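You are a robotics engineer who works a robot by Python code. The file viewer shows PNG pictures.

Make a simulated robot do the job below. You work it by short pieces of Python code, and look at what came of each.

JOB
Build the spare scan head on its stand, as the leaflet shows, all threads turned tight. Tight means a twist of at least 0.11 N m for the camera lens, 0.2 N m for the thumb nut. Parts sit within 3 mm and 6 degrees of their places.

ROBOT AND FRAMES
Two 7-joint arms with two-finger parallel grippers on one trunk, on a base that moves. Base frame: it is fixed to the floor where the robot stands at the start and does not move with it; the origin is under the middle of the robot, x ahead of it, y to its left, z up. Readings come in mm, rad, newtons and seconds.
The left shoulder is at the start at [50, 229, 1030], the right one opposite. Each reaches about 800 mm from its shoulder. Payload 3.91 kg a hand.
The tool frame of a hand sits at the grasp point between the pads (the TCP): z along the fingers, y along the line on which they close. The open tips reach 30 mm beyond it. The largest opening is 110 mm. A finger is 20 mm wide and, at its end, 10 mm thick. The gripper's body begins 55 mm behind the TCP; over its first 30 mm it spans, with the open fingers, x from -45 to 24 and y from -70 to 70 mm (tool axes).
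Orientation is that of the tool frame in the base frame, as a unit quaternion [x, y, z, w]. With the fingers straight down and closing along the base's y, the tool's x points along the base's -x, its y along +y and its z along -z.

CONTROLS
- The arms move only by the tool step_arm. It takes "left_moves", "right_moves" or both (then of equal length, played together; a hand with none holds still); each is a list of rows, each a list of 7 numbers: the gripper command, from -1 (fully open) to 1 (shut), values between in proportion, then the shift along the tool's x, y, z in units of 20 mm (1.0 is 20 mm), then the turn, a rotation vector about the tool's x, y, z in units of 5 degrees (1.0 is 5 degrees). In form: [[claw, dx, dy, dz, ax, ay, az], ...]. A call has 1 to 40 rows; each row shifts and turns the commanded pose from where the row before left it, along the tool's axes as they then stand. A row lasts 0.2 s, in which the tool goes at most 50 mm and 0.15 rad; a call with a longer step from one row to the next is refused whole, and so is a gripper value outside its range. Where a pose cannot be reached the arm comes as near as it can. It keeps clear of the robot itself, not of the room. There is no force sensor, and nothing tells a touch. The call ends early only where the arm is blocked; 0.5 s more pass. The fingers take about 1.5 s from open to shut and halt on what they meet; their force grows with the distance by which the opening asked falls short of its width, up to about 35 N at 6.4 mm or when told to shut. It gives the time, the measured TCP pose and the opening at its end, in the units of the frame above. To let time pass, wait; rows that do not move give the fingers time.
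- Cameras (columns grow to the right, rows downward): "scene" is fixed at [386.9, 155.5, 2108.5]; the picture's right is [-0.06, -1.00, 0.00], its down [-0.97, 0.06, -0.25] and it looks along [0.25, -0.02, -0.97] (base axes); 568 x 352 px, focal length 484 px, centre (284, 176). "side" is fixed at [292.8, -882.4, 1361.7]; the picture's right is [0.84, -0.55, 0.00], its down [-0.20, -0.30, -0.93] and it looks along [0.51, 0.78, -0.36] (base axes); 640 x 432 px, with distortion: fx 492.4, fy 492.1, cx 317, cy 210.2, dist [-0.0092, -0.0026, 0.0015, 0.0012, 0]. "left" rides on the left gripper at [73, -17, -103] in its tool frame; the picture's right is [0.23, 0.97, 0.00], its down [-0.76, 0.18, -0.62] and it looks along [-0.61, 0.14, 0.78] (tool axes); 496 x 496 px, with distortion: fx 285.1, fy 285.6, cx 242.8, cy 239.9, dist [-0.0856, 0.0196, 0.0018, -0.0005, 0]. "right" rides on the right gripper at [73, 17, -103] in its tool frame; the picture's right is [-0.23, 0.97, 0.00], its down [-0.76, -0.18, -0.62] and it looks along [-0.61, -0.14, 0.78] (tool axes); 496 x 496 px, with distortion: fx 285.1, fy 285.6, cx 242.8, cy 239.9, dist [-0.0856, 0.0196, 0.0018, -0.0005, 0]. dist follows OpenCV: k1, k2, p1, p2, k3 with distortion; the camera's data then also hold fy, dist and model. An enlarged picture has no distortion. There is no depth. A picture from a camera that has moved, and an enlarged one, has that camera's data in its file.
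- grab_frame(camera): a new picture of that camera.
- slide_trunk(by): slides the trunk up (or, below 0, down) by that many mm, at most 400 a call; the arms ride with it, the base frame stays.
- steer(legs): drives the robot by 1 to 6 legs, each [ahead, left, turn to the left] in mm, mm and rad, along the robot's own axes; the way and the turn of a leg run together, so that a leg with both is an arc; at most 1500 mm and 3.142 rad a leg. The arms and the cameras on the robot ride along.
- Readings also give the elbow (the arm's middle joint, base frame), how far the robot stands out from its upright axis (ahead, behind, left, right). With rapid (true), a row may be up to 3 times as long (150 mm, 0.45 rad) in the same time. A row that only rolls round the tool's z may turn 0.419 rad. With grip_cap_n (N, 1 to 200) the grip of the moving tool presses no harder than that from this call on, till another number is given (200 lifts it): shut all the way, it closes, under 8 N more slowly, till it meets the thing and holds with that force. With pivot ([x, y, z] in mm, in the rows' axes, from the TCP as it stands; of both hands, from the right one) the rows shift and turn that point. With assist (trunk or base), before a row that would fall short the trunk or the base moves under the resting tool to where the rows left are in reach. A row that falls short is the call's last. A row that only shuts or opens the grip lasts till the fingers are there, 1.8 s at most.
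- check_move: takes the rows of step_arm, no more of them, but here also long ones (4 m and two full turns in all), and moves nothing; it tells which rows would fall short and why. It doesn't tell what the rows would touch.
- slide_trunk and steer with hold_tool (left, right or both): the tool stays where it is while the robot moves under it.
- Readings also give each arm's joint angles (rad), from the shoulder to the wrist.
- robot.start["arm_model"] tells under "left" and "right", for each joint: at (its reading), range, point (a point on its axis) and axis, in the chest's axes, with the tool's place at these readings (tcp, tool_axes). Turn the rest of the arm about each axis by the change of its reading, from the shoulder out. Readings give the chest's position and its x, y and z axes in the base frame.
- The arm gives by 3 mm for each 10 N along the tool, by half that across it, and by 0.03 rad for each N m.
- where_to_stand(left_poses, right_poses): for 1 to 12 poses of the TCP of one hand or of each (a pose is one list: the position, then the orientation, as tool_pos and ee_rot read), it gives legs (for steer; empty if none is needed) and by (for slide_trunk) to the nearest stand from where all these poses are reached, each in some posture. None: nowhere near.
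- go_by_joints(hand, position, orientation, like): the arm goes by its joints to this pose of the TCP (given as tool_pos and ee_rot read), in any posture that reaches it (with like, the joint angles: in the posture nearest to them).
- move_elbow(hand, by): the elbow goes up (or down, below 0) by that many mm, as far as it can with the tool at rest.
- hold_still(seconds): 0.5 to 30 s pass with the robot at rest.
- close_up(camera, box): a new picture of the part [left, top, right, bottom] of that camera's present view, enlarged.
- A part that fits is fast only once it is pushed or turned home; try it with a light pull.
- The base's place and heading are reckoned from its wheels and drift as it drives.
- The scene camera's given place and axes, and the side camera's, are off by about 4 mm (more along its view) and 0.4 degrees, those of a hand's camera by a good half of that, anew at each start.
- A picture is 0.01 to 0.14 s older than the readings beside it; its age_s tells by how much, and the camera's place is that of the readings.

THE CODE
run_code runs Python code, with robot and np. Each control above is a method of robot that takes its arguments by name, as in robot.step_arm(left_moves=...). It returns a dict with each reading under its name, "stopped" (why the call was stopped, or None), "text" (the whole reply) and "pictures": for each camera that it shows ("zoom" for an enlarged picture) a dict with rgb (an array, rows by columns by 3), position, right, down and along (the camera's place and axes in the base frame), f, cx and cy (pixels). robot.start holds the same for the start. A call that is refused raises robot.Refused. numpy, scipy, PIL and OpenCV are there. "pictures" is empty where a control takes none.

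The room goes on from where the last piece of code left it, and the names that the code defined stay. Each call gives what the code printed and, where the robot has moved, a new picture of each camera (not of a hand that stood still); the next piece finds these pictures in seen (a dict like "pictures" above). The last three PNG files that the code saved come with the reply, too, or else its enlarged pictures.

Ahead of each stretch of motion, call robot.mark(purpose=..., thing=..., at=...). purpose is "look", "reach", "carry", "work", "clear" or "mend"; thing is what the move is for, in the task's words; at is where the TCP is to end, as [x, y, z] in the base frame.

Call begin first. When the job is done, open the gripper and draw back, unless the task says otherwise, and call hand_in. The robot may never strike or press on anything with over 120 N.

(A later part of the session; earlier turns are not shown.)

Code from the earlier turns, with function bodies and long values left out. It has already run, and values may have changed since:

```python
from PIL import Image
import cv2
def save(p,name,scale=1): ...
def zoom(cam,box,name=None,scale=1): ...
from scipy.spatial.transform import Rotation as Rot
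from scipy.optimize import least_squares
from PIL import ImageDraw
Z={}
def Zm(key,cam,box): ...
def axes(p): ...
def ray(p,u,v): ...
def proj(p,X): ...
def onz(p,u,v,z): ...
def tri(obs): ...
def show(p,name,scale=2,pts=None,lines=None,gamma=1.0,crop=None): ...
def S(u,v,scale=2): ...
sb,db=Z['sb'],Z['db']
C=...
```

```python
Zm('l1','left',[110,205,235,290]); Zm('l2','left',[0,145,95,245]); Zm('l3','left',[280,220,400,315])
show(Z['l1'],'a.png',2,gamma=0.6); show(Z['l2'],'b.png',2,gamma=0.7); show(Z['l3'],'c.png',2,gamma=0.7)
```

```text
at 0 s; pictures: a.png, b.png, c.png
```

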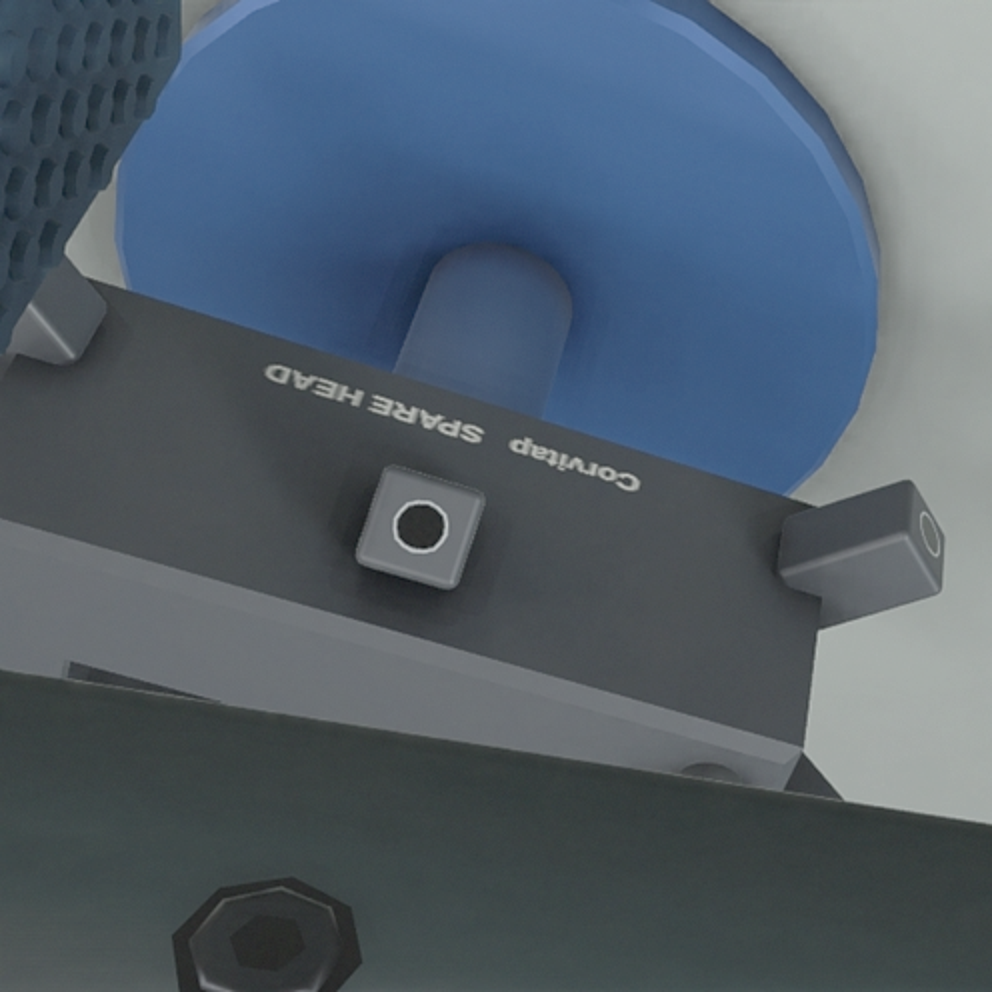

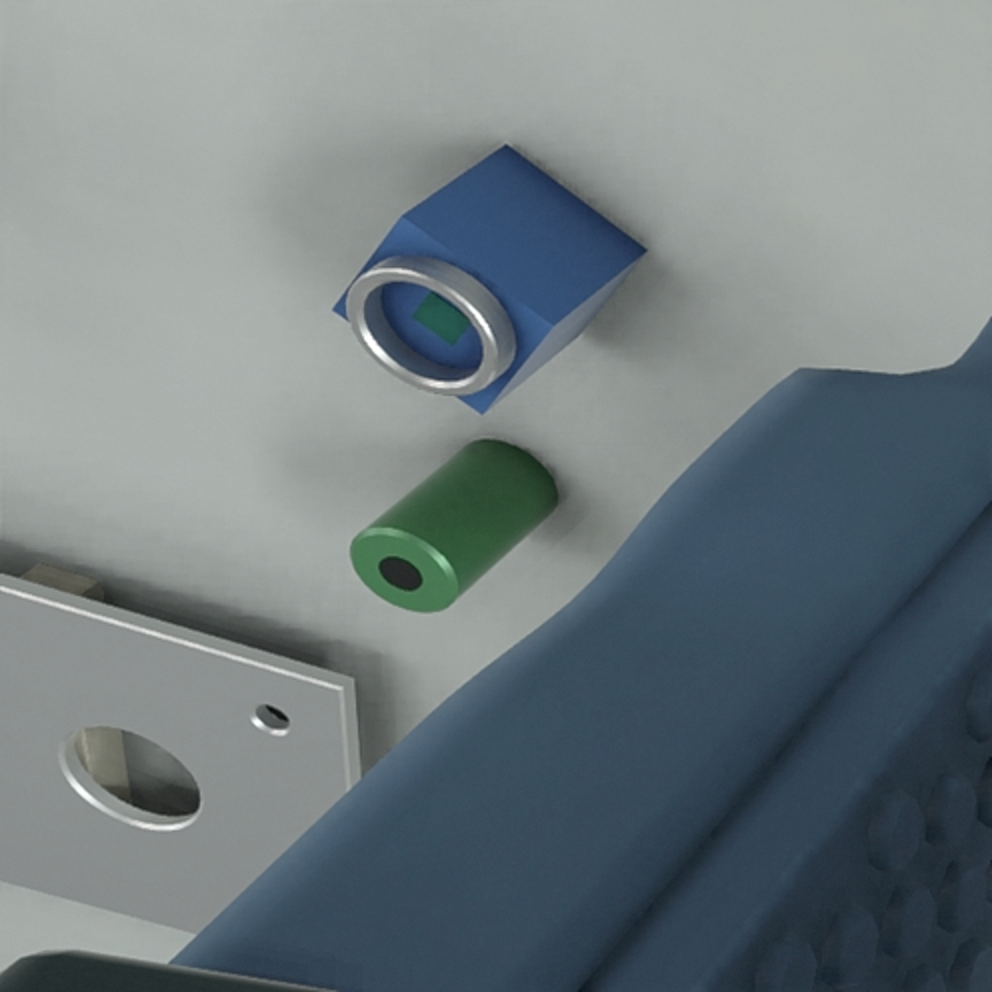

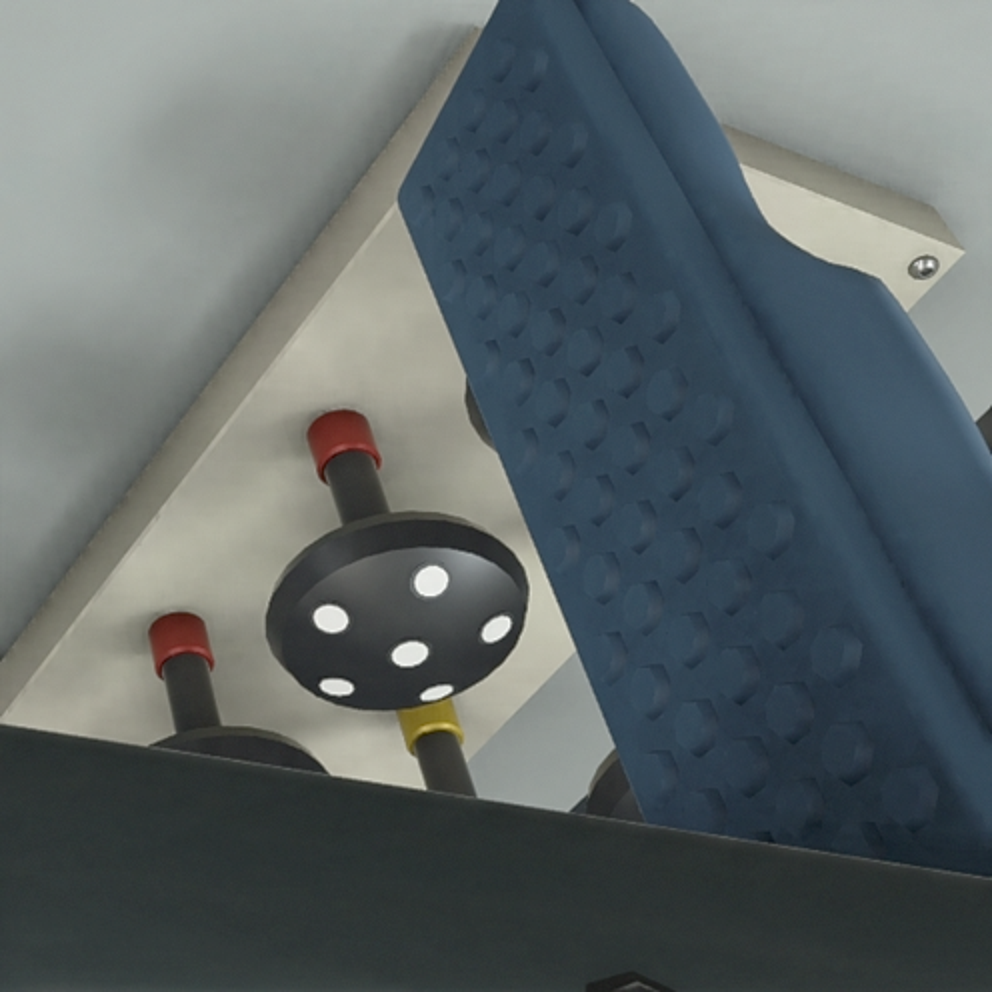

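```python
OBS=[]  # (view key, point name, u, v, sigma px)
def add(key,d,scale=2,sig=0.7):
    for n,(u,v) in d.items():
        uu,vv=S(u,v,scale); OBS.append((key,n,uu,vv,sig))
add('sb',{k:a for k,(a,b) in C.items() if k in('studL','studR','circ','sF','sR')})
add('db',{k:b for k,(a,b) in C.items() if k in('studL','studR','circ','sF','sR')})
add('sb',{k:a for k,(a,b) in C.items() if k[0]=='p'},sig=1.5)
add('db',{k:b for k,(a,b) in C.items() if k[0]=='p'},sig=1.5)
add('s1',{'A':(206,433),'A_tf':(175,352),'A_tr':(289,420),'A_tn':(222,527),'A_tl':(107,460),'A_bn':(190,561),'A_bl':(79,494),
 'B':(848,451),'B_tf':(802,372),'B_tr':(925,429),'B_tn':(874,541),'B_tl':(750,484),'B_bn':(825,576),'B_bl':(704,519),'G':(251,170)})
add('d1',{'A':(323,155),'A_tn':(237,224),'A_tr':(390,228),'A_tf':(411,148),'A_bn':(243,387),'B':(656,543),'B_tn':(569,631),'B_tr':(747,628),'B_tf':(741,522),'B_tl':(568,527),'B_bn':(572,810),'G':(645,120)})
add('r1',{'N1':(468,247),'RG1':(143,665),'B':(359,709),'A':(838,661),'A_bn':(808,519),'A_bl':(893,547),'B_bn':(338,571),'B_bl':(429,591)})
add('l2',{'A':(428,330),'A_bn':(506,144),'A_bl':(648,250),'A_tn':(402,218),'A_tl':(552,325),'A_tf':(483,414),'A_tr':(332,309),'G':(401,573),'PsL':(271,719),'PbL':(131,778)})
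add('s2',{'PsL':(160,451),'PbL':(296,341),'Pm':(471,358),'PbR':(646,376),'PsR':(778,267),'Pnl':(90,505),'Pnr':(838,577),'Pfr':(842,214),'O':(750,20)})
add('d2',{'PsL':(200,178),'PbL':(453,230),'Pm':(579,359),'PbR':(714,499),'PsR':(1001,562),'Pnl':(81,156),'Pnr':(605,750),'Pfr':(1146,594)})
add('s3',{'N1':(283,594),'RG1':(702,139)}); add('d3',{'N1':(122,388),'RG1':(1079,575)})
add('s4',{'N2':(441,93),'RG2':(363,340),'L1':(726,138),'L2':(810,345),'O':(571,615)})
add('d4',{'N2':(829,177),'RG2':(342,238),'L1':(1095,309),'L2':(887,491),'O':(149,529)})
add('s5',{'Y4':(414,130),'R4':(772,213),'Y3':(351,444),'R3':(717,521)})
add('s6',{'Y2':(346,116),'R2':(701,184),'Y1':(282,437),'R1':(646,498),'scrL':(326,594),'scrR':(781,642)})
add('d5',{'Y1':(176,183),'Y2':(493,151),'Y3':(796,120),'Y4':(1085,91),'R1':(231,376),'R2':(562,338),'R4':(1177,266),'scrL':(133,549),'scrR':(192,698)})
add('l3',{'R2':(410,654),'scrL':(924,266)}); add('l1',{'sF':(420,526)})
CAMS=['scene','side','left','right']
CORR={c:np.zeros(6) for c in CAMS}
VC={}   # per-pose correction (world shift 3, rot 3)
for k,p in Z.items(): p['pose']=p['cam']+'0' if p['cam'] in('left','right') else None
def cor(p,corr=None,vc=None):
    corr=CORR if corr is None else corr; vc=VC if vc is None else vc
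    c=corr[p['cam']]; A=axes(p); q=dict(p)
    pos=np.array(p['position'],float)+c[:3]@A
    A=Rot.from_rotvec(c[3:]).as_matrix().T@A
    if p.get('pose') in vc:
        w=vc[p['pose']]; pos=pos+w[:3]; A=A@Rot.from_rotvec(w[3:]).as_matrix().T
    q['position']=pos;q['right'],q['down'],q['along']=A; return q
SAMEZ=[['A_bn','A_bl','B_bn','B_bl'],['A','B'],['N1','N2'],['RG1','RG2'],['L1','L2'],['Y1','Y2','Y3','Y4'],['R1','R2','R4'],['studL','studR'],['PsL','PsR','Pm','PbL','PbR'],['sF','sR']]
def BA(verbose=True):
    global PT
    from collections import Counter
    cnt={}
    for o in OBS: cnt.setdefault(o[1],set()).add((Z[o[0]]['cam'],Z[o[0]].get('pose')))
    names=[n for n in cnt if len(cnt[n])>1]
    obs=[o for o in OBS if o[1] in names]
    poses=sorted({Z[o[0]]['pose'] for o in obs if Z[o[0]].get('pose')})
    X0=[tri([(cor(Z[o[0]]),o[2],o[3]) for o in obs if o[1]==n])[0] for n in names]
    x0=np.r_[np.concatenate([CORR[c] for c in CAMS]),np.zeros(6*len(poses)),np.ravel(X0)]
    keys=sorted({o[0] for o in obs}); idx={n:i for i,n in enumerate(names)}
    grp={k:([idx[o[1]] for o in obs if o[0]==k],np.array([o[2:4] for o in obs if o[0]==k]),np.array([o[4] for o in obs if o[0]==k])) for k in keys}
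    def un(x):
        return {c:x[6*i:6*i+6] for i,c in enumerate(CAMS)},{c:x[24+6*i:30+6*i] for i,c in enumerate(poses)},x[24+6*len(poses):].reshape(-1,3)
    def f(x):
        cc,vc,X=un(x); r=[]
        for k in keys:
            ii,uv,sg=grp[k]; r.append(((proj(cor(Z[k],cc,vc),X[ii])-uv)/sg[:,None]).ravel())
        for c in CAMS:
            s=np.array([3,3,6,.005,.005,.005]) if c in('scene','side') else np.array([1.5,1.5,2.5,.003,.003,.003])
            r.append(cc[c]/s)
        for c in poses: r.append(vc[c]/np.array([.6,.6,.6,.002,.002,.002]))
        for g in SAMEZ:
            z=np.array([X[idx[n],2] for n in g if n in idx])
            if len(z)>1: r.append((z-z.mean())/0.3)
        return np.concatenate(r)
    s=least_squares(f,x0,x_scale='jac',loss='soft_l1',f_scale=2)
    cc,vc,X=un(s.x); CORR.update(cc); VC.update(vc); PT={n:X[i] for n,i in idx.items()}
    if verbose:
        print('cost',s.cost,len(obs))
        for c in CAMS: print(c,cc[c][:3],np.degrees(cc[c][3:]))
        for c in poses: print(c,vc[c][:3],np.degrees(vc[c][3:]))
        for o in obs:
            e=proj(cor(Z[o[0]]),PT[o[1]])[0]-o[2:4]
            if np.linalg.norm(e)>2.5*o[4]: print('res',o[0],o[1],e)
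BA()
for n,X in PT.items(): print(n,X)
```

```text
cost 22.060766360327108 123
scene [ 1.13  3.33 -0.93] [-0.01  0.01  0.03]
side [-1.3  -0.03 -3.5 ] [ 0.24  0.16 -0.04]
left [0.85 0.41 0.69] [-0.05  0.06 -0.01]
right [-0.48  0.77  1.81] [-0.02 -0.08 -0.11]
left0 [0.04 0.15 0.01] [ 0.02 -0.02  0.02]
right0 [ 0.13 -0.11 -0.  ] [-0.06  0.    0.02]
studL [ 707.29  164.36 1060.78]
studR [ 743.19   16.7  1060.58]
circ [ 725.07   90.62 1030.78]
sF [ 663.18  100.9  1016.88]
sR [ 708.09  -10.75 1016.78]
pL_nl [ 719.75  147.65 1029.66]
pL_fl [ 749.99  142.68 1030.4 ]
pL_fr [ 743.81  111.84 1031.71]
pL_nr [ 713.52  116.82 1030.99]
pR_nl [ 706.06   69.09 1030.17]
pR_fl [ 736.51   63.7  1030.55]
pR_fr [ 730.27   33.23 1031.57]
pR_nr [ 700.11   38.2  1031.09]
A [ 659.63 -152.51  883.17]
A_tf [ 679.8  -149.73  877.04]
A_tr [ 662.71 -172.9   877.08]
A_tn [ 639.93 -155.7   876.91]
A_tl [ 655.73 -131.81  878.73]
A_bn [ 639.67 -155.91  842.23]
A_bl [ 656.7  -132.74  842.32]
B [ 647.08 -292.09  883.35]
B_tf [ 666.76 -287.03  877.15]
B_tr [ 652.11 -312.09  876.94]
B_tn [ 627.68 -297.06  876.99]
B_tl [ 642.22 -271.99  876.82]
B_bn [ 627.4  -297.43  842.44]
B_bl [ 642.07 -272.62  842.33]
G [ 719.12 -170.71  880.81]
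N1 [ 518.47 -222.71  856.09]
RG1 [ 642.86 -363.76  853.03]
PsL [ 783.23 -223.18  858.3 ]
PbL [ 807.63 -257.78  858.34]
Pm [ 801.01 -297.11  858.36]
PbR [ 794.16 -336.47  858.36]
PsR [ 818.69 -370.98  858.26]
Pnl [ 771.86 -205.9   857.32]
Pnr [ 743.45 -372.8   857.67]
Pfr [ 830.88 -387.89  858.  ]
O [ 880.2  -374.54  857.31]
N2 [1051.53 -362.68  855.99]
RG2 [ 973.23 -328.33  852.97]
L1 [1018.49 -434.31  879.32]
L2 [ 951.21 -448.31  879.17]
Y4 [939.73 489.21 979.7 ]
R4 [924.71 400.76 947.79]
Y3 [851.19 504.41 979.71]
Y2 [762.67 519.46 979.71]
R2 [747.67 431.03 947.76]
Y1 [674.1  534.57 979.73]
R1 [659.01 446.02 947.78]
scrL [655.93 559.51 864.39]
scrR [633.6  427.81 864.51]
at 0 s; pictures: none, as the robot has not moved
```

```python
sc=dict(robot.start['pictures']['scene']); sc['cam']='scene'; sc['pose']=None
sd=dict(robot.start['pictures']['side']); sd['cam']='side'; sd['pose']=None
Z['sc0']=sc;Z['sd0']=sd
ZT=842.3
d=PT['studL']-PT['studR']; yaw=np.arctan2(d[1],d[0])-np.arctan2(140,-60); print('yaw',np.degrees(yaw),np.linalg.norm(d))
d=PT['Y4']-PT['Y1']; print(np.degrees(np.arctan2(d[1],d[0])),np.linalg.norm(d))
d=PT['PsL']-PT['PsR']; print(np.degrees(np.arctan2(d[1],d[0])-np.arctan2(140,-60)),np.linalg.norm(d))
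BC=(PT['studL']+PT['studR'])/2; BC[2]=0
RB=Rot.from_rotvec([0,0,yaw]).as_matrix()
def toB(X): return (np.array(X)-BC)@RB
def frB(u,v,z): return BC+RB@np.array([u,v,z],float)
for n,uv in {'tFL':(92.5,232),'tFR':(496,274),'tBL':(136,17),'tBR':(496,50)}.items():
    X=onz(cor(sc),*uv,ZT); print(n,X,toB(X))
for n,(a,b) in {'lfBR':((414,108),(391,297)),'lfTR':((443,4.5),(461.5,166)),'lfBL':((264,96),(306.5,226))}.items():
    X,e=tri([(cor(sc),*a),(cor(sd),*b)]); print(n,X,toB(X),e)
for n,X in PT.items(): print(n,toB(X))
Rdown=lambda psi: Rot.from_rotvec([0,0,psi])*Rot.from_quat([0,1,0,0])
for n in ['N2','L1','L2','RG2','O','A','B']:
    pos=[PT[n][0],PT[n][1],875]
    try:
        r=robot.where_to_stand(right_poses=[list(pos)+list(Rdown(yaw).as_quat())]); print(n,r['text'])
    except Exception as e: print(n,e)
```

```text
yaw -9.533100808242757 151.95416421448263
-9.691414142232517 269.4718312990951
-9.704817378211521 151.99822990854614
tFL [595.55 645.43 842.3 ] [-219.8   525.76  842.3 ]
tFR [ 422.   -393.86  842.3 ] [-218.83 -527.92  842.3 ]
tBL [1229.76  541.15  842.3 ] [422.92 527.95 842.3 ]
tBR [1055.53 -504.95  842.3 ] [ 424.35 -532.56  842.3 ]
lfBR [ 889.95 -242.48  848.64] [ 217.59 -301.14  848.64] [2.04, 2.04]
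lfTR [1040.49 -262.34 1105.36] [ 369.34 -295.78 1105.36] [1.63, 1.63]
lfBL [953.28 175.25 844.59] [210.86 121.31 844.59] [1.04, 1.04]
studL [ -29.93   69.83 1060.78]
studR [  29.93  -69.83 1060.58]
circ [  -0.18    0.06 1030.78]
sF [ -62.92   -0.05 1016.88]
sR [  -0.14 -102.72 1016.78]
pL_nl [ -14.88   55.42 1029.66]
pL_fl [  15.77   55.52 1030.4 ]
pL_fr [  14.79   24.09 1031.71]
pL_nr [ -15.91   23.98 1030.99]
pR_nl [ -15.36  -24.32 1030.17]
pR_fl [  15.56  -24.6  1030.55]
pR_fr [  14.45  -55.68 1031.57]
pR_nr [ -16.12  -55.77 1031.09]
A [ -24.45 -250.55  883.17]
A_tf [  -5.02 -244.47  877.04]
A_tr [ -18.04 -270.15  877.08]
A_tn [ -43.35 -256.96  876.91]
A_tl [ -31.73 -230.78  878.73]
A_bn [ -43.57 -257.2   842.23]
A_bl [ -30.61 -231.54  842.32]
B [ -13.71 -390.28  883.35]
B_tf [   4.86 -382.04  877.15]
B_tr [  -5.44 -409.17  876.94]
B_tn [ -32.02 -398.39  876.99]
B_tl [ -21.83 -371.26  876.82]
B_bn [ -32.24 -398.8   842.44]
B_bl [ -21.87 -371.91  842.33]
G [  37.23 -258.65  880.81]
N1 [-152.03 -343.16  856.09]
RG1 [  -6.   -461.66  853.03]
PsL [ 109.14 -299.77  858.3 ]
PbL [ 138.94 -329.86  858.34]
Pm [ 138.92 -369.74  858.36]
PbR [ 138.68 -409.69  858.36]
PsR [ 168.6  -439.66  858.26]
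Pnl [  95.07 -284.62  857.32]
Pnr [  94.69 -453.92  857.67]
Pfr [ 183.42 -454.32  858.  ]
O [ 229.84 -432.98  857.31]
N2 [ 396.84 -392.92  855.99]
RG2 [ 313.94 -372.01  852.97]
L1 [ 376.13 -469.03  879.32]
L2 [ 312.09 -493.97  879.17]
Y4 [145.5  428.69 979.7 ]
R4 [145.34 338.98 947.79]
Y3 [ 55.67 429.02 979.71]
Y2 [-34.13 429.21 979.71]
R2 [-34.27 339.51 947.76]
Y1 [-123.97  429.44  979.73]
R1 [-124.19  339.61  947.78]
scrL [-146.02  451.02  864.39]
scrR [-146.23  317.45  864.51]
N2 legs: None
by: None
L1 legs: None
by: None
L2 legs: [[225.0, -150.0, 0.0], [0.0, 0.0, 1.047]]
by: 0.0
RG2 legs: [[225.0, -150.0, 0.0], [0.0, 0.0, 1.047]]
by: 0.0
O legs: [[300.0, 0.0, 0.0], [0.0, 0.0, 0.262]]
by: 0.0
A legs: [[150.0, 0.0, 0.0]]
by: 0.0
B legs: [[150.0, 0.0, 0.0]]
by: 0.0
at 0 s; pictures: scene, side
```

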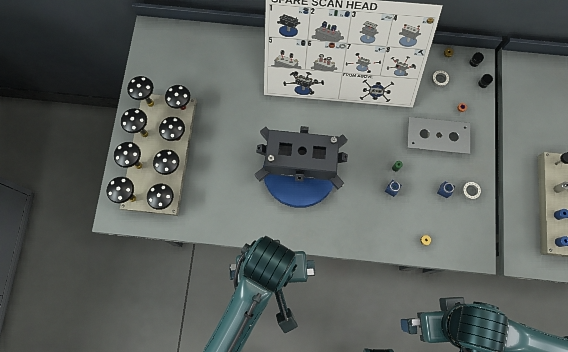

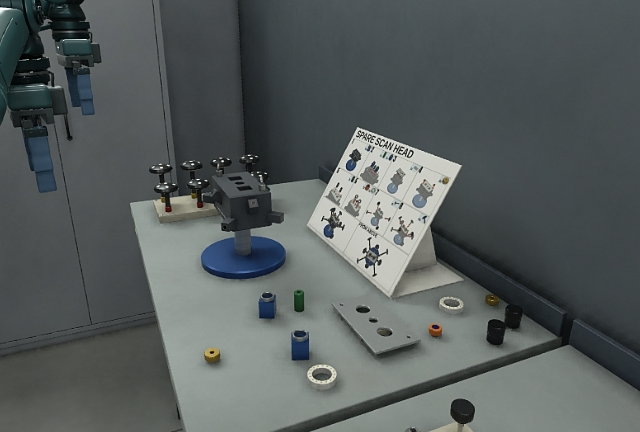

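```python
yaw=np.radians(-9.65); RB=Rot.from_rotvec([0,0,yaw]).as_matrix(); BC=np.array([725.15,90.55,0])
AM=robot.start['arm_model']
def fk(h,q,full=False):
    m=AM[h]; R=np.eye(3); t=np.zeros(3); pts=[];axs=[]
    for i in range(7):
        a=np.array(m['axis'][i]); a=a/np.linalg.norm(a); p=np.array(m['point'][i])
        pts.append(R@p+t); axs.append(R@a)
        Ri=Rot.from_rotvec(a*(q[i]-m['at'][i])).as_matrix()
        t=R@(p-Ri@p)+t; R=R@Ri
    P=R@np.array(m['tcp'])+t; Q=R@np.array(m['tool_axes']).T
    return (P,Q,np.array(pts),np.array(axs)) if full else (P,Q)
def ik(h,P,Q,q0,it=150,mid=0.0):
    rg=np.array(AM[h]['range']); q=np.clip(np.array(q0,float),rg[:,0],rg[:,1])
    for k in range(it):
        p,R,pts,axs=fk(h,q,True)
        e=np.r_[(P-p)/300,Rot.from_matrix(Q@R.T).as_rotvec()]
        if np.linalg.norm(e)<1e-3: break
        J=np.r_[np.cross(axs,p-pts).T/300,axs.T]
        n=np.linalg.norm(e); e=e*min(1,0.3/n)
        W=np.ones(7)
        for _ in range(3):
            Jw=J*W; dq=W*(Jw.T@np.linalg.solve(Jw@Jw.T+1e-3*np.eye(6),e))
            bad=((q+dq<rg[:,0])&(dq<0))|((q+dq>rg[:,1])&(dq>0))
            if not bad.any(): break
            W[bad]=0.02
        q=np.clip(q+dq,rg[:,0],rg[:,1])
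    p,R=fk(h,q)
    return q,np.linalg.norm(P-p),np.linalg.norm(Rot.from_matrix(Q@R.T).as_rotvec())
def Rt(psi,tilt=0):
    # psi (deg): turn about up from 'tool x toward -u'; tilt (deg): fingers lean toward tool -x side
    return RB@Rot.from_euler('z',psi,degrees=True).as_matrix()@np.diag([-1.,1,-1])@Rot.from_euler('y',-tilt,degrees=True).as_matrix()
def quat(Q): return list(Rot.from_matrix(Q).as_quat())
print(Rt(0,30)[:,2])
def pose(u,v,z,psi,tilt=0,back=25):
    Q=Rt(psi,tilt); return list(frB(u,v,z)-back*Q[:,2])+quat(Q)
def ws(**k):
    r=robot.where_to_stand(**k); L=r.get('legs')
    if L is None: return None
    x=np.array([-2.6,4.7]);th=0
    for a,b,c in L: x=x+np.array([[np.cos(th),-np.sin(th)],[np.sin(th),np.cos(th)]])@[a,b]; th+=c
    return L,r['by'],toB([x[0],x[1],0])[:2],np.degrees(th-yaw)
for tilt in (10,20,30,40,50):
    print(tilt,ws(right_poses=[pose(397,-393,850,0,tilt)]))
    print('   ',ws(right_poses=[pose(397,-393,850,0,tilt),pose(376,-469,865,0,tilt),pose(312,-494,865,0,tilt),pose(-30,70,1060,0),pose(-152,-343,850,0),pose(139,-370,855,0)]))
```

```text
[ 0.49 -0.08 -0.87]
10 None
    None
20 ([[225.0, -150.0, 0.0], [0.0, 0.0, 1.047]], 0.0, array([-456.1 , -316.79]), np.float64(69.63868115019719))
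    None
30 ([[225.0, -150.0, 0.0], [0.0, 0.0, 1.047]], 0.0, array([-456.1 , -316.79]), np.float64(69.63868115019719))
    ([[300.0, -75.0, 0.0], [0.0, 0.0, 1.571]], -100.0, array([-394.73, -230.28]), np.float64(99.66166961505232))
40 ([[225.0, -150.0, 0.0], [0.0, 0.0, 1.047]], 0.0, array([-456.1 , -316.79]), np.float64(69.63868115019719))
    ([[300.0, -75.0, 0.0], [0.0, 0.0, 1.571]], -100.0, array([-394.73, -230.28]), np.float64(99.66166961505232))
50 ([[300.0, 0.0, 0.0], [0.0, 0.0, 0.262]], 0.0, array([-407.31, -156.34]), np.float64(24.66149423242757))
    ([[300.0, -75.0, 0.0], [0.0, 0.0, 1.571]], -100.0, array([-394.73, -230.28]), np.float64(99.66166961505232))
at 0 s; pictures: scene, side
```

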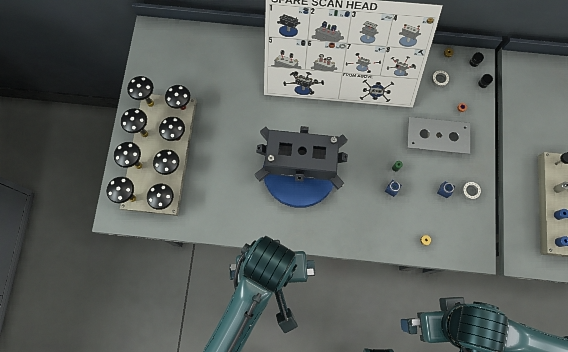

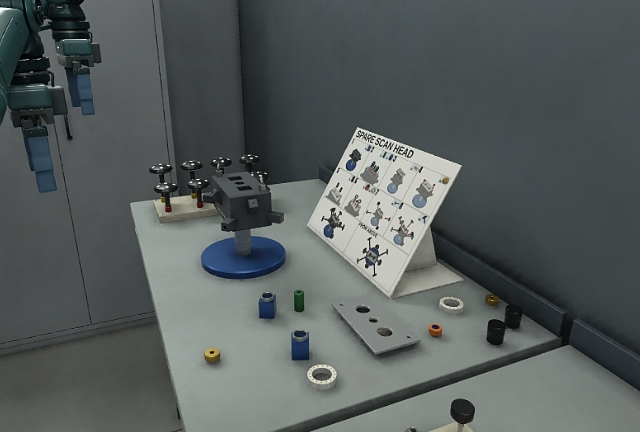

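```python
def chestT(u,v,hd,z):
    return frB(u,v,z), RB@Rot.from_euler('z',hd,degrees=True).as_matrix()
def test(h,st,poses,q0):
    c,Rc=chestT(*st); q=np.array(q0)
    for n,ps in poses:
        P=Rc.T@(np.array(ps[:3])-c); Q=Rc.T@Rot.from_quat(ps[3:]).as_matrix()
        q,ep,er=ik(h,P,Q,q); print(f'{n:8s}',q,round(ep,1),round(er,3),'elbow',toB(c+Rc@fk(h,q,True)[2][3]))
PS=[('G',pose(37,-259,872,90)),('c',pose(0,0,1040,90)),('A',pose(-24,-250,870,63)),('pL',pose(0,40,1040,90)),('B',pose(-14,-390,870,68)),('plate',pose(139,-370,855,90)),('c',pose(0,0,1050,90)),('N1',pose(-152,-343,850,60)),('sL',pose(-30,70,1060,90))]
for z in (1030,1130,1200):
    print(z); test('right',(-490,-70,9.65,z),PS,AM['right']['at'])
print(frB(-490,-70,0))
# pocket floors, spacer, sockets
def fitz(p,uv,u,v):
    o,d=ray(cor(p),*S(*uv)); o=toB(o); d=d@RB
    t=((u-o[0])*d[0]+(v-o[1])*d[1])/(d[0]**2+d[1]**2); return o+t*d
def onu(p,uv,u):
    o,d=ray(cor(p),*S(*uv)); o=toB(o); d=d@RB; return o+d*(u-o[0])/d[0]
print('pocket floor',onu(sb,(385,255),14.9),onu(sb,(742,290),14.9),'round',onu(sb,(560,297),10.3))
print('inner edge',toB(onz(cor(sb),*S(385,225),1030)),toB(onz(cor(sb),*S(385,219),1031)))
print('spacer top',fitz(db,(834,279),30,-70),fitz(db,(342,121),-30,70),'base',fitz(db,(837,345),30,-70))
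```

```text
1030
G        [ 1.75  0.88 -1.65  2.03 -1.61  1.62 -3.  ] 89.8 0.435 elbow [-157.32 -474.68 1067.07]
c        [ 1.77  0.17 -1.14  1.42 -1.46  2.01 -3.  ] 55.9 0.235 elbow [-100.03 -271.95 1099.75]
A        [ 1.61  0.98 -1.44  1.97 -1.51  1.72 -3.  ] 17.3 0.082 elbow [-175.72 -499.61 1039.64]
pL       [ 1.77  0.07 -1.13  1.33 -1.51  2.01 -3.  ] 58.6 0.239 elbow [-103.43 -239.31 1099.56]
B        [ 1.15  1.16 -0.85  2.08 -1.62  1.99 -3.  ] 80.4 0.334 elbow [-227.56 -540.42  986.3 ]
plate    [ 2.09  0.87 -2.36  1.87 -1.82  1.08 -3.  ] 122.7 0.658 elbow [-176.67 -479.87 1122.27]
c        [ 1.79  0.17 -1.14  1.41 -1.44  2.01 -3.  ] 57.0 0.239 elbow [-101.65 -271.76 1106.37]
N1       [ 0.47  1.25 -0.19  2.43 -1.55  2.01 -3.  ] 16.2 0.056 elbow [-290.25 -565.06  947.44]
sL       [ 1.83 -0.02 -1.12  1.25 -1.48  2.01 -3.  ] 50.5 0.203 elbow [-113.34 -213.52 1116.71]
1130
G        [ 1.95  0.77 -2.29  2.02 -1.78  1.07 -3.  ] 71.3 0.367 elbow [-149.31 -451.8  1203.72]
c        [ 2.45  0.63 -2.27  1.52 -0.77  0.99 -3.  ] 187.0 1.104 elbow [-200.76 -426.9  1320.77]
A        [ 2.06  1.05 -2.29  1.97 -1.54  1.28 -3.  ] 63.5 0.247 elbow [-206.11 -518.52 1197.53]
pL       [ 1.57  0.1  -1.18  1.45 -1.66  1.93 -3.  ] 50.6 0.22 elbow [ -94.42 -247.25 1138.52]
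B        [ 1.48  1.26 -1.66  2.1  -1.84  1.47 -3.  ] 67.0 0.332 elbow [-242.62 -553.51 1117.69]
plate    [ 1.99  0.77 -2.57  1.78 -1.97  0.73 -3.  ] 100.2 0.562 elbow [-153.96 -456.27 1209.25]
c        [ 1.92  0.66 -1.5   1.47 -1.27  1.46 -3.  ] 146.0 0.791 elbow [-135.47 -417.98 1220.64]
N1       [ 2.2   1.41 -2.53  2.4  -1.78  1.3  -3.  ] 12.7 0.049 elbow [-293.82 -577.57 1152.4 ]
sL       [ 1.79  0.1  -1.4   1.4  -1.42  1.73 -3.  ] 31.4 0.227 elbow [-102.06 -248.55 1199.41]
1200
G        [ 1.96  0.62 -2.57  1.92 -1.84  0.74 -3.  ] 56.3 0.299 elbow [-130.72 -414.01 1281.75]
c        [ 1.67  0.27 -1.54  1.61 -1.55  1.61 -3.  ] 42.2 0.214 elbow [ -93.52 -298.08 1231.83]
A        [ 1.69  0.9  -2.11  1.91 -1.69  1.13 -3.  ] 10.8 0.058 elbow [-160.26 -481.54 1213.85]
pL       [ 1.68  0.16 -1.55  1.5  -1.55  1.6  -3.  ] 42.7 0.214 elbow [ -94.34 -264.61 1233.35]
B        [ 1.61  1.19 -2.08  2.01 -1.96  1.17 -3.  ] 56.3 0.288 elbow [-226.59 -543.46 1195.38]
plate    [ 1.82  0.75 -2.57  1.66 -2.08  0.61 -3.  ] 87.3 0.518 elbow [-140.38 -448.88 1242.33]
c        [ 2.11  0.67 -2.16  1.48 -0.92  1.15 -3.  ] 179.0 1.005 elbow [-151.99 -426.07 1320.76]
N1       [ 1.93  1.35 -2.53  2.29 -1.95  1.08 -3.  ] 4.3 0.017 elbow [-273.14 -569.58 1212.65]
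sL       [ 1.67  0.07 -1.46  1.45 -1.55  1.68 -3.  ] 34.5 0.167 elbow [ -97.56 -236.59 1232.  ]
[230.35 103.68   0.  ]
pocket floor [  14.9    40.07 1008.21] [  14.9   -40.23 1009.  ] round [  10.3     0.07 1004.87]
inner edge [  14.63   40.12 1030.  ] [  15.67   40.23 1031.  ]
spacer top [  30.11  -70.03 1044.08] [ -29.81   69.96 1044.55] base [  30.18  -70.05 1031.12]
at 0 s; pictures: none, as the robot has not moved
```

```python
for psi in (0,-90):
  PS=[('G',pose(37,-259,872,psi)),('c',pose(0,0,1040,psi)),('A',pose(-24,-250,870,psi-27)),('pL',pose(0,40,1040,psi)),('B',pose(-14,-390,870,psi-22)),('plate',pose(139,-370,855,-90)),('c',pose(0,0,1050,-90)),('N1',pose(-152,-343,850,psi)),('sL',pose(-30,70,1060,psi))]
  for z in (1130,1200):
    q0=np.array(AM['right']['at']); q0[6]+=-np.radians(psi)
    print(psi,z); test('right',(-490,-70,9.65,z),PS,q0)
```

```text
0 1130
G        [ 1.72  0.89 -1.92  1.65 -1.49  1.34 -2.23] 0.0 0.0 elbow [-157.98 -477.49 1155.31]
c        [ 1.93  0.2  -1.7   1.3  -1.22  1.61 -1.88] 0.1 0.0 elbow [-110.39 -279.1  1235.78]
A        [ 1.78  0.97 -1.98  1.92 -1.54  1.31 -1.58] 0.0 0.0 elbow [-176.1  -497.88 1161.62]
pL       [ 1.92  0.06 -1.7   1.15 -1.21  1.62 -1.9 ] 0.0 0.0 elbow [-113.55 -237.58 1233.03]
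B        [ 1.8   1.3  -1.99  1.83 -1.56  1.37 -2.07] 0.0 0.0 elbow [-254.52 -560.16 1145.15]
plate    [ 1.65  0.8  -1.96  1.03 -1.35  1.32 -1.21] 0.0 0.0 elbow [-140.83 -454.71 1140.43]
c        [ 1.99  0.18 -1.76  1.28 -1.15  1.59 -0.34] 0.0 0.0 elbow [-116.63 -276.85 1251.47]
N1       [ 1.76  1.52 -2.04  2.38 -1.77  1.37 -2.1 ] 0.0 0.0 elbow [-317.52 -586.19 1127.34]
sL       [ 1.96 -0.02 -1.66  1.13 -1.18  1.65 -1.82] 0.1 0.0 elbow [-123.02 -214.43 1244.68]
0 1200
G        [ 1.6   0.85 -1.97  1.6  -1.56  1.19 -2.23] 0.2 0.001 elbow [-149.15 -467.35 1198.36]
c        [ 1.82  0.21 -1.75  1.37 -1.31  1.5  -1.85] 0.0 0.0 elbow [-100.04 -283.15 1271.36]
A        [ 1.64  0.93 -2.04  1.86 -1.65  1.17 -1.56] 0.1 0.0 elbow [-164.62 -487.27 1204.9 ]
pL       [ 1.8   0.08 -1.74  1.23 -1.3   1.51 -1.86] 0.0 0.0 elbow [-102.61 -242.37 1268.03]
B        [ 1.66  1.24 -2.06  1.77 -1.62  1.18 -2.06] 0.0 0.0 elbow [-239.19 -551.71 1201.48]
plate    [ 1.51  0.74 -1.98  0.93 -1.33  1.19 -1.25] 0.0 0.0 elbow [-132.89 -440.32 1177.61]
c        [ 1.89  0.2  -1.82  1.36 -1.23  1.46 -0.3 ] 0.0 0.0 elbow [-105.48 -280.39 1291.23]
N1       [ 1.71  1.42 -2.27  2.29 -1.94  1.14 -2.03] 0.0 0.0 elbow [-288.91 -576.53 1195.95]
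sL       [ 1.87  0.   -1.75  1.23 -1.23  1.51 -1.78] 0.0 0.0 elbow [-111.93 -219.15 1286.63]
-90 1130
G        [ 1.72  0.89 -1.92  1.65 -1.49  1.34 -0.66] 0.0 0.0 elbow [-158.   -477.51 1155.31]
c        [ 1.93  0.2  -1.7   1.3  -1.22  1.61 -0.31] 0.1 0.0 elbow [-110.39 -279.11 1235.79]
A        [ 1.78  0.97 -1.98  1.92 -1.54  1.31 -0.01] 0.0 0.0 elbow [-176.1  -497.87 1161.63]
pL       [ 1.92  0.06 -1.7   1.15 -1.21  1.62 -0.33] 0.0 0.0 elbow [-113.55 -237.6  1233.05]
B        [ 1.8   1.3  -1.99  1.83 -1.56  1.37 -0.5 ] 0.0 0.0 elbow [-254.54 -560.17 1145.15]
plate    [ 1.64  0.8  -1.94  1.03 -1.36  1.32 -1.21] 0.0 0.0 elbow [-141.04 -455.1  1139.18]
c        [ 1.98  0.19 -1.75  1.28 -1.16  1.6  -0.33] 0.0 0.0 elbow [-115.84 -277.09 1249.6 ]
N1       [ 1.88  1.52 -2.16  2.38 -1.76  1.37 -0.53] 0.0 0.0 elbow [-317.04 -586.06 1129.17]
sL       [ 2.   -0.02 -1.73  1.13 -1.11  1.61 -0.27] 0.1 0.0 elbow [-127.96 -213.73 1255.65]
-90 1200
G        [ 1.6   0.85 -1.97  1.6  -1.56  1.19 -0.66] 0.2 0.001 elbow [-149.17 -467.37 1198.36]
c        [ 1.82  0.21 -1.75  1.37 -1.31  1.5  -0.28] 0.0 0.0 elbow [-100.04 -283.16 1271.37]
A        [ 1.64  0.93 -2.04  1.86 -1.65  1.17  0.01] 0.1 0.0 elbow [-164.61 -487.26 1204.91]
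pL       [ 1.8   0.08 -1.74  1.23 -1.3   1.51 -0.28] 0.0 0.0 elbow [-102.61 -242.38 1268.04]
B        [ 1.66  1.24 -2.06  1.77 -1.62  1.18 -0.49] 0.0 0.0 elbow [-239.21 -551.72 1201.49]
plate    [ 1.51  0.74 -1.97  0.93 -1.33  1.19 -1.25] 0.0 0.0 elbow [-133.04 -440.51 1177.14]
c        [ 1.88  0.2  -1.82  1.36 -1.23  1.46 -0.3 ] 0.0 0.0 elbow [-105.2  -280.58 1290.32]
N1       [ 1.77  1.41 -2.34  2.29 -1.94  1.13 -0.46] 0.0 0.0 elbow [-286.94 -575.77 1199.34]
sL       [ 1.89 -0.   -1.78  1.23 -1.2   1.49 -0.22] 0.0 0.0 elbow [-114.18 -218.18 1293.1 ]
at 0 s; pictures: none, as the robot has not moved
```

```python
LAST=dict(robot.start)
def upd(r):
    for k,v in r.items():
        if k!='pictures': LAST[k]=v
    if r.get('stopped'): print('STOPPED:',r['stopped'])
    return r
def meas(h): return np.array(LAST[h+'_tool_pos'],float),Rot.from_quat(LAST[h+'_ee_rot']).as_matrix()
robot.mark(purpose='reach',thing='green module',at=[558,-24,1310])
r=upd(robot.slide_trunk(by=120)); print(r['text'])
r=upd(robot.steer(legs=[[230,103,0]])); print(r['text'])
```

```text
t: 2.0
left_tool_pos: [437.6, 172.0, 1356.0]
left_ee_rot: [-0.001, 1.0, -0.001, 0.0]
left_width: 109.7
left_joint angles: [2.618, 0.314, -2.129, 0.986, 2.468, -2.009, 0.59]
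left_elbow: [209.5, 309.0, 1404.1]
right_tool_pos: [329.4, -127.7, 1310.9]
right_ee_rot: [0.001, 1.0, 0.001, 0.0]
right_width: 110.1
right_joint angles: [2.428, 0.548, -1.513, 1.576, -0.775, 2.009, -1.902]
right_elbow: [231.1, -371.1, 1360.0]
trunk travel left (down, up): [-370.0, 133.0]
robot x, y, heading: [-2.6, 4.7, 0.001]
stands out: [484.0, 295.0, 383.0, 436.0]
chest position: [-0.0, 0.8, 1150.3]
chest axes: [[1.0, 0.0, -0.0002], [0.0, 1.0, 0.0], [0.0002, 0.0, 1.0]]
t: 4.4
left_tool_pos: [671.3, 277.5, 1356.4]
left_ee_rot: [-0.002, 1.0, -0.001, 0.0]
left_width: 109.7
left_joint angles: [2.618, 0.312, -2.128, 0.983, 2.468, -2.009, 0.588]
left_elbow: [445.4, 410.7, 1404.0]
right_tool_pos: [565.2, -20.4, 1310.6]
right_ee_rot: [-0.001, 1.0, 0.001, 0.001]
right_width: 110.1
right_joint angles: [2.428, 0.546, -1.513, 1.574, -0.773, 2.011, -1.902]
right_elbow: [464.9, -267.8, 1356.3]
trunk travel left (down, up): [-370.0, 133.0]
robot x, y, heading: [238.2, 105.2, 0.001]
stands out: [484.0, 295.0, 382.0, 436.0]
chest position: [235.1, 104.4, 1149.2]
chest axes: [[1.0, 0.0021, 0.0003], [-0.0021, 1.0, 0.0001], [-0.0003, -0.0001, 1.0]]
at 4 s; pictures: scene, right, left, side
```

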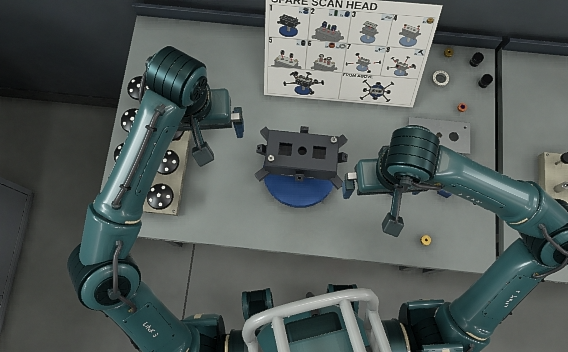

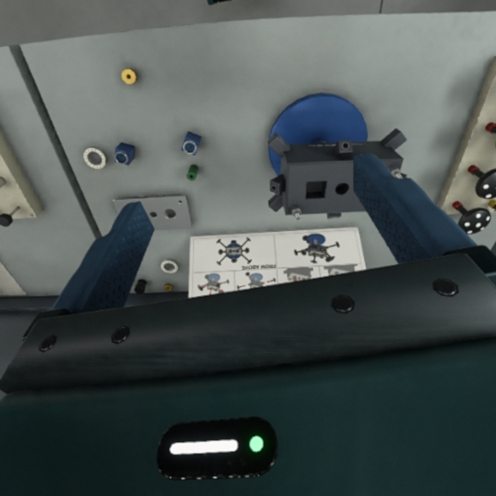

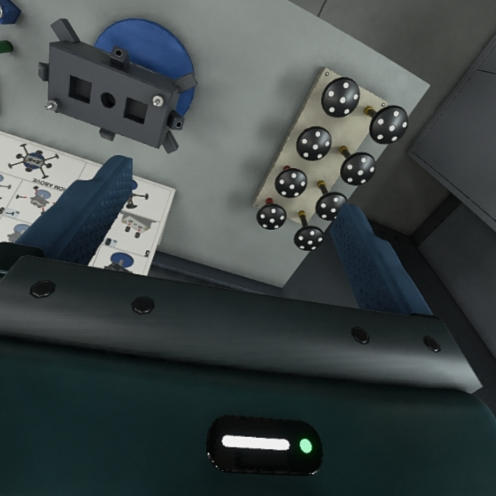

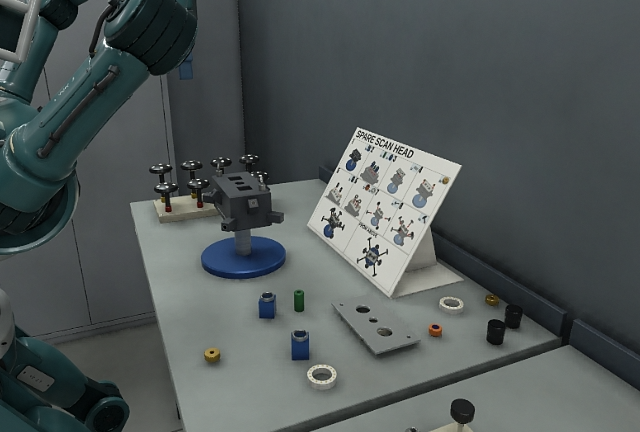

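```python
from scipy import ndimage as ndi
STAND={0:np.zeros(3),1:np.zeros(3)}; SCEN={0:np.zeros(3),1:np.array([235.,104,0])}; CUR=1
for p in Z.values(): p.setdefault('stand',0)
def Zm(key,cam,box):
    p=robot.close_up(camera=cam,box=[int(round(b)) for b in box])['pictures']['zoom']; p['cam']=cam; p['stand']=CUR
    p['pose']=(cam+'%.1f'%LAST['t']) if cam in('left','right') else None
    if cam in('left','right'): p['tool']=meas(cam); p['w']=LAST[cam+'_width']
    Z[key]=p; return p
def Fr(key,cam,p=None):
    p=dict(robot.grab_frame(camera=cam)['pictures'][cam] if p is None else p); p['cam']=cam; p['stand']=CUR
    p['pose']=(cam+'%.1f'%LAST['t']) if cam in('left','right') else None
    if cam in('left','right'): p['tool']=meas(cam); p['w']=LAST[cam+'_width']
    Z[key]=p; return p
def o2w(P,Q=None,k=None,st=None):
    k=CUR if k is None else k; s=(STAND if st is None else st)[k]; R=Rot.from_rotvec([0,0,s[2]]).as_matrix()
    P2=R@(np.array(P,float)-SCEN[k])+SCEN[k]+[s[0],s[1],0]
    return P2 if Q is None else (P2,R@Q)
def w2o(P,Q=None):
    s=STAND[CUR]; R=Rot.from_rotvec([0,0,s[2]]).as_matrix()
    P2=R.T@(np.array(P,float)-SCEN[CUR]-[s[0],s[1],0])+SCEN[CUR]
    return P2 if Q is None else (P2,R.T@Q)
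def cor(p,corr=None,vc=None,st=None):
    corr=CORR if corr is None else corr; vc=VC if vc is None else vc
    if '_A' not in p: p['_A']=axes(p)
    c=corr[p['cam']]; A=p['_A']; q=dict(p); q.pop('_A')
    pos=np.array(p['position'],float)+c[:3]@A
    A=Rot.from_rotvec(c[3:]).as_matrix().T@A
    if p['cam'] in('left','right'):
        pos,At=o2w(pos,A.T,p['stand'],st); A=At.T
    if p.get('pose') in vc:
        w=vc[p['pose']]; pos=pos+w[:3]; A=A@Rot.from_rotvec(w[3:]).as_matrix().T
    q['position']=pos;q['right'],q['down'],q['along']=A; return q
def circ(c,r,n=(0,0,1),N=48,a0=0,a1=360):
    n=np.array(n,float); n/=np.linalg.norm(n); a=np.cross([0,1,0] if abs(n[2])>0.9 else [0,0,1],n); a/=np.linalg.norm(a); b=np.cross(n,a)
    t=np.radians(np.linspace(a0,a1,N+1)); return np.array(c)+r*(np.outer(np.cos(t),a)+np.outer(np.sin(t),b))
def seg(a,b,N=16): return np.linspace(np.array(a,float),np.array(b,float),N+1)
def grads(p,sig=1.0):
    if p.get('_gs')!=sig:
        a=(np.asarray(p['rgb']).astype(float)/255)**0.6
        p['_g']=[ndi.gaussian_filter(a,(sig,sig,0),order=o) for o in((0,1,0),(1,0,0))]; p['_gs']=sig
    return p['_g']
def escore(p,uv,nn,cap=0.04):
    gx,gy=grads(p); sh=uv.shape[:-1]
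    mx=uv[...,0].reshape(-1,uv.shape[-2]).astype(np.float32); my=uv[...,1].reshape(-1,uv.shape[-2]).astype(np.float32)
    g=0
    for ch in range(3):
        a=ndi.map_coordinates(gx[...,ch],[my,mx],order=1).reshape(sh); b=ndi.map_coordinates(gy[...,ch],[my,mx],order=1).reshape(sh)
        g=g+(a*nn[...,0]+b*nn[...,1])**2
    g=np.sqrt(g/3); return (g/(g+cap)).mean(-1)
def curve2d(q,curves):
    U=[];N=[]
    for L in curves:
        u=proj(q,L); t=np.diff(u,axis=0); t/=np.linalg.norm(t,axis=1)[:,None]+1e-9; U.append((u[1:]+u[:-1])/2); N.append(np.c_[-t[:,1],t[:,0]])
    return np.vstack(U),np.vstack(N)
def match(p,curves,R=25,q=None):
    q=cor(p) if q is None else q; U,N=curve2d(q,curves); best=np.zeros(2)
    for rr,st in((R,1.0),(1.0,0.1)):
        g=np.arange(-rr,rr+1e-6,st); D=np.array(np.meshgrid(g,g)).reshape(2,-1).T+best
        s=escore(p,U[None]+D[:,None],N[None]); best=D[s.argmax()]
    return best,s.max()
def tile(items,name,sz=240,gamma=0.7,cols=5):
    # items: (p, label, curves2d list, centre, half)
    rows=(len(items)+cols-1)//cols; W=Image.new('RGB',(sz*min(cols,len(items)),sz*rows))
    for i,(p,lab,cs,c,hf) in enumerate(items):
        a=((np.asarray(p['rgb'])/255.)**gamma*255).astype(np.uint8); s=sz/(2*hf)
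        M=np.array([[s,0,sz/2-s*c[0]],[0,s,sz/2-s*c[1]]]); im=Image.fromarray(cv2.warpAffine(a,M,(sz,sz),flags=cv2.INTER_CUBIC)); d=ImageDraw.Draw(im)
        for u in cs:
            for w in (u@M[:,:2].T+M[:,2]): d.ellipse([w[0]-.6,w[1]-.6,w[0]+.6,w[1]+.6],fill=(255,0,0))
        d.text((3,3),lab,fill=(255,255,0)); W.paste(im,((i%cols)*sz,(i//cols)*sz))
    W.save(name)
def fitr(key,n,r0,r1,nrm=(0,0,1)):
    p=Z[key]; return max((match(p,[circ(PT[n],r,nrm)],2)[1],round(r,2)) for r in np.arange(r0,r1,0.1))
for key,n,a,b in [('s1','G',3,5),('d1','G',3,5),('s1','A',10,12),('s1','A',12,15),('s3','RG1',14,18),('s3','RG1',21,25),('s3','N1',2.5,5),('s3','N1',11,14),('s2','PbL',12,15),('s2','Pm',7,10),('s2','PsL',2.5,5),('s6','Y1',3,5),('s4','O',5,8),('s4','O',9,13),('s4','L2',13,17),('sb','circ',9,12)]:
    print(key,n,fitr(key,n,a,b))
Zm('r2','right',[70,55,215,200]); Zm('r3','right',[262,120,362,230]); Zm('l4','left',[35,40,190,160]); Zm('l5','left',[255,70,410,235])
show(Z['r3'],'a.png',2,gamma=.6); show(Z['l4'],'b.png',2,gamma=.6)
```

```text
s1 G (np.float64(0.5865233053353306), np.float64(4.0))
d1 G (np.float64(0.7101716071805768), np.float64(4.1))
s1 A (np.float64(0.7616853359366932), np.float64(10.6))
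s1 A (np.float64(0.7557520251180989), np.float64(12.7))
s3 RG1 (np.float64(0.7659817543174993), np.float64(15.6))
s3 RG1 (np.float64(0.742629172219243), np.float64(22.9))
s3 N1 (np.float64(0.8207947089084051), np.float64(4.0))
s3 N1 (np.float64(0.6848135414878157), np.float64(12.0))
s2 PbL (np.float64(0.6794867072751803), np.float64(13.5))
s2 Pm (np.float64(0.6921343989592336), np.float64(8.3))
s2 PsL (np.float64(0.8039169593124633), np.float64(2.8))
s6 Y1 (np.float64(0.828554354676157), np.float64(4.6))
s4 O (np.float64(0.7786424511185842), np.float64(6.8))
s4 O (np.float64(0.575862870850267), np.float64(11.5))
s4 L2 (np.float64(0.6047214913322877), np.float64(14.1))
sb circ (np.float64(0.6591153695303252), np.float64(10.5))
at 4 s; pictures: a.png, b.png
```

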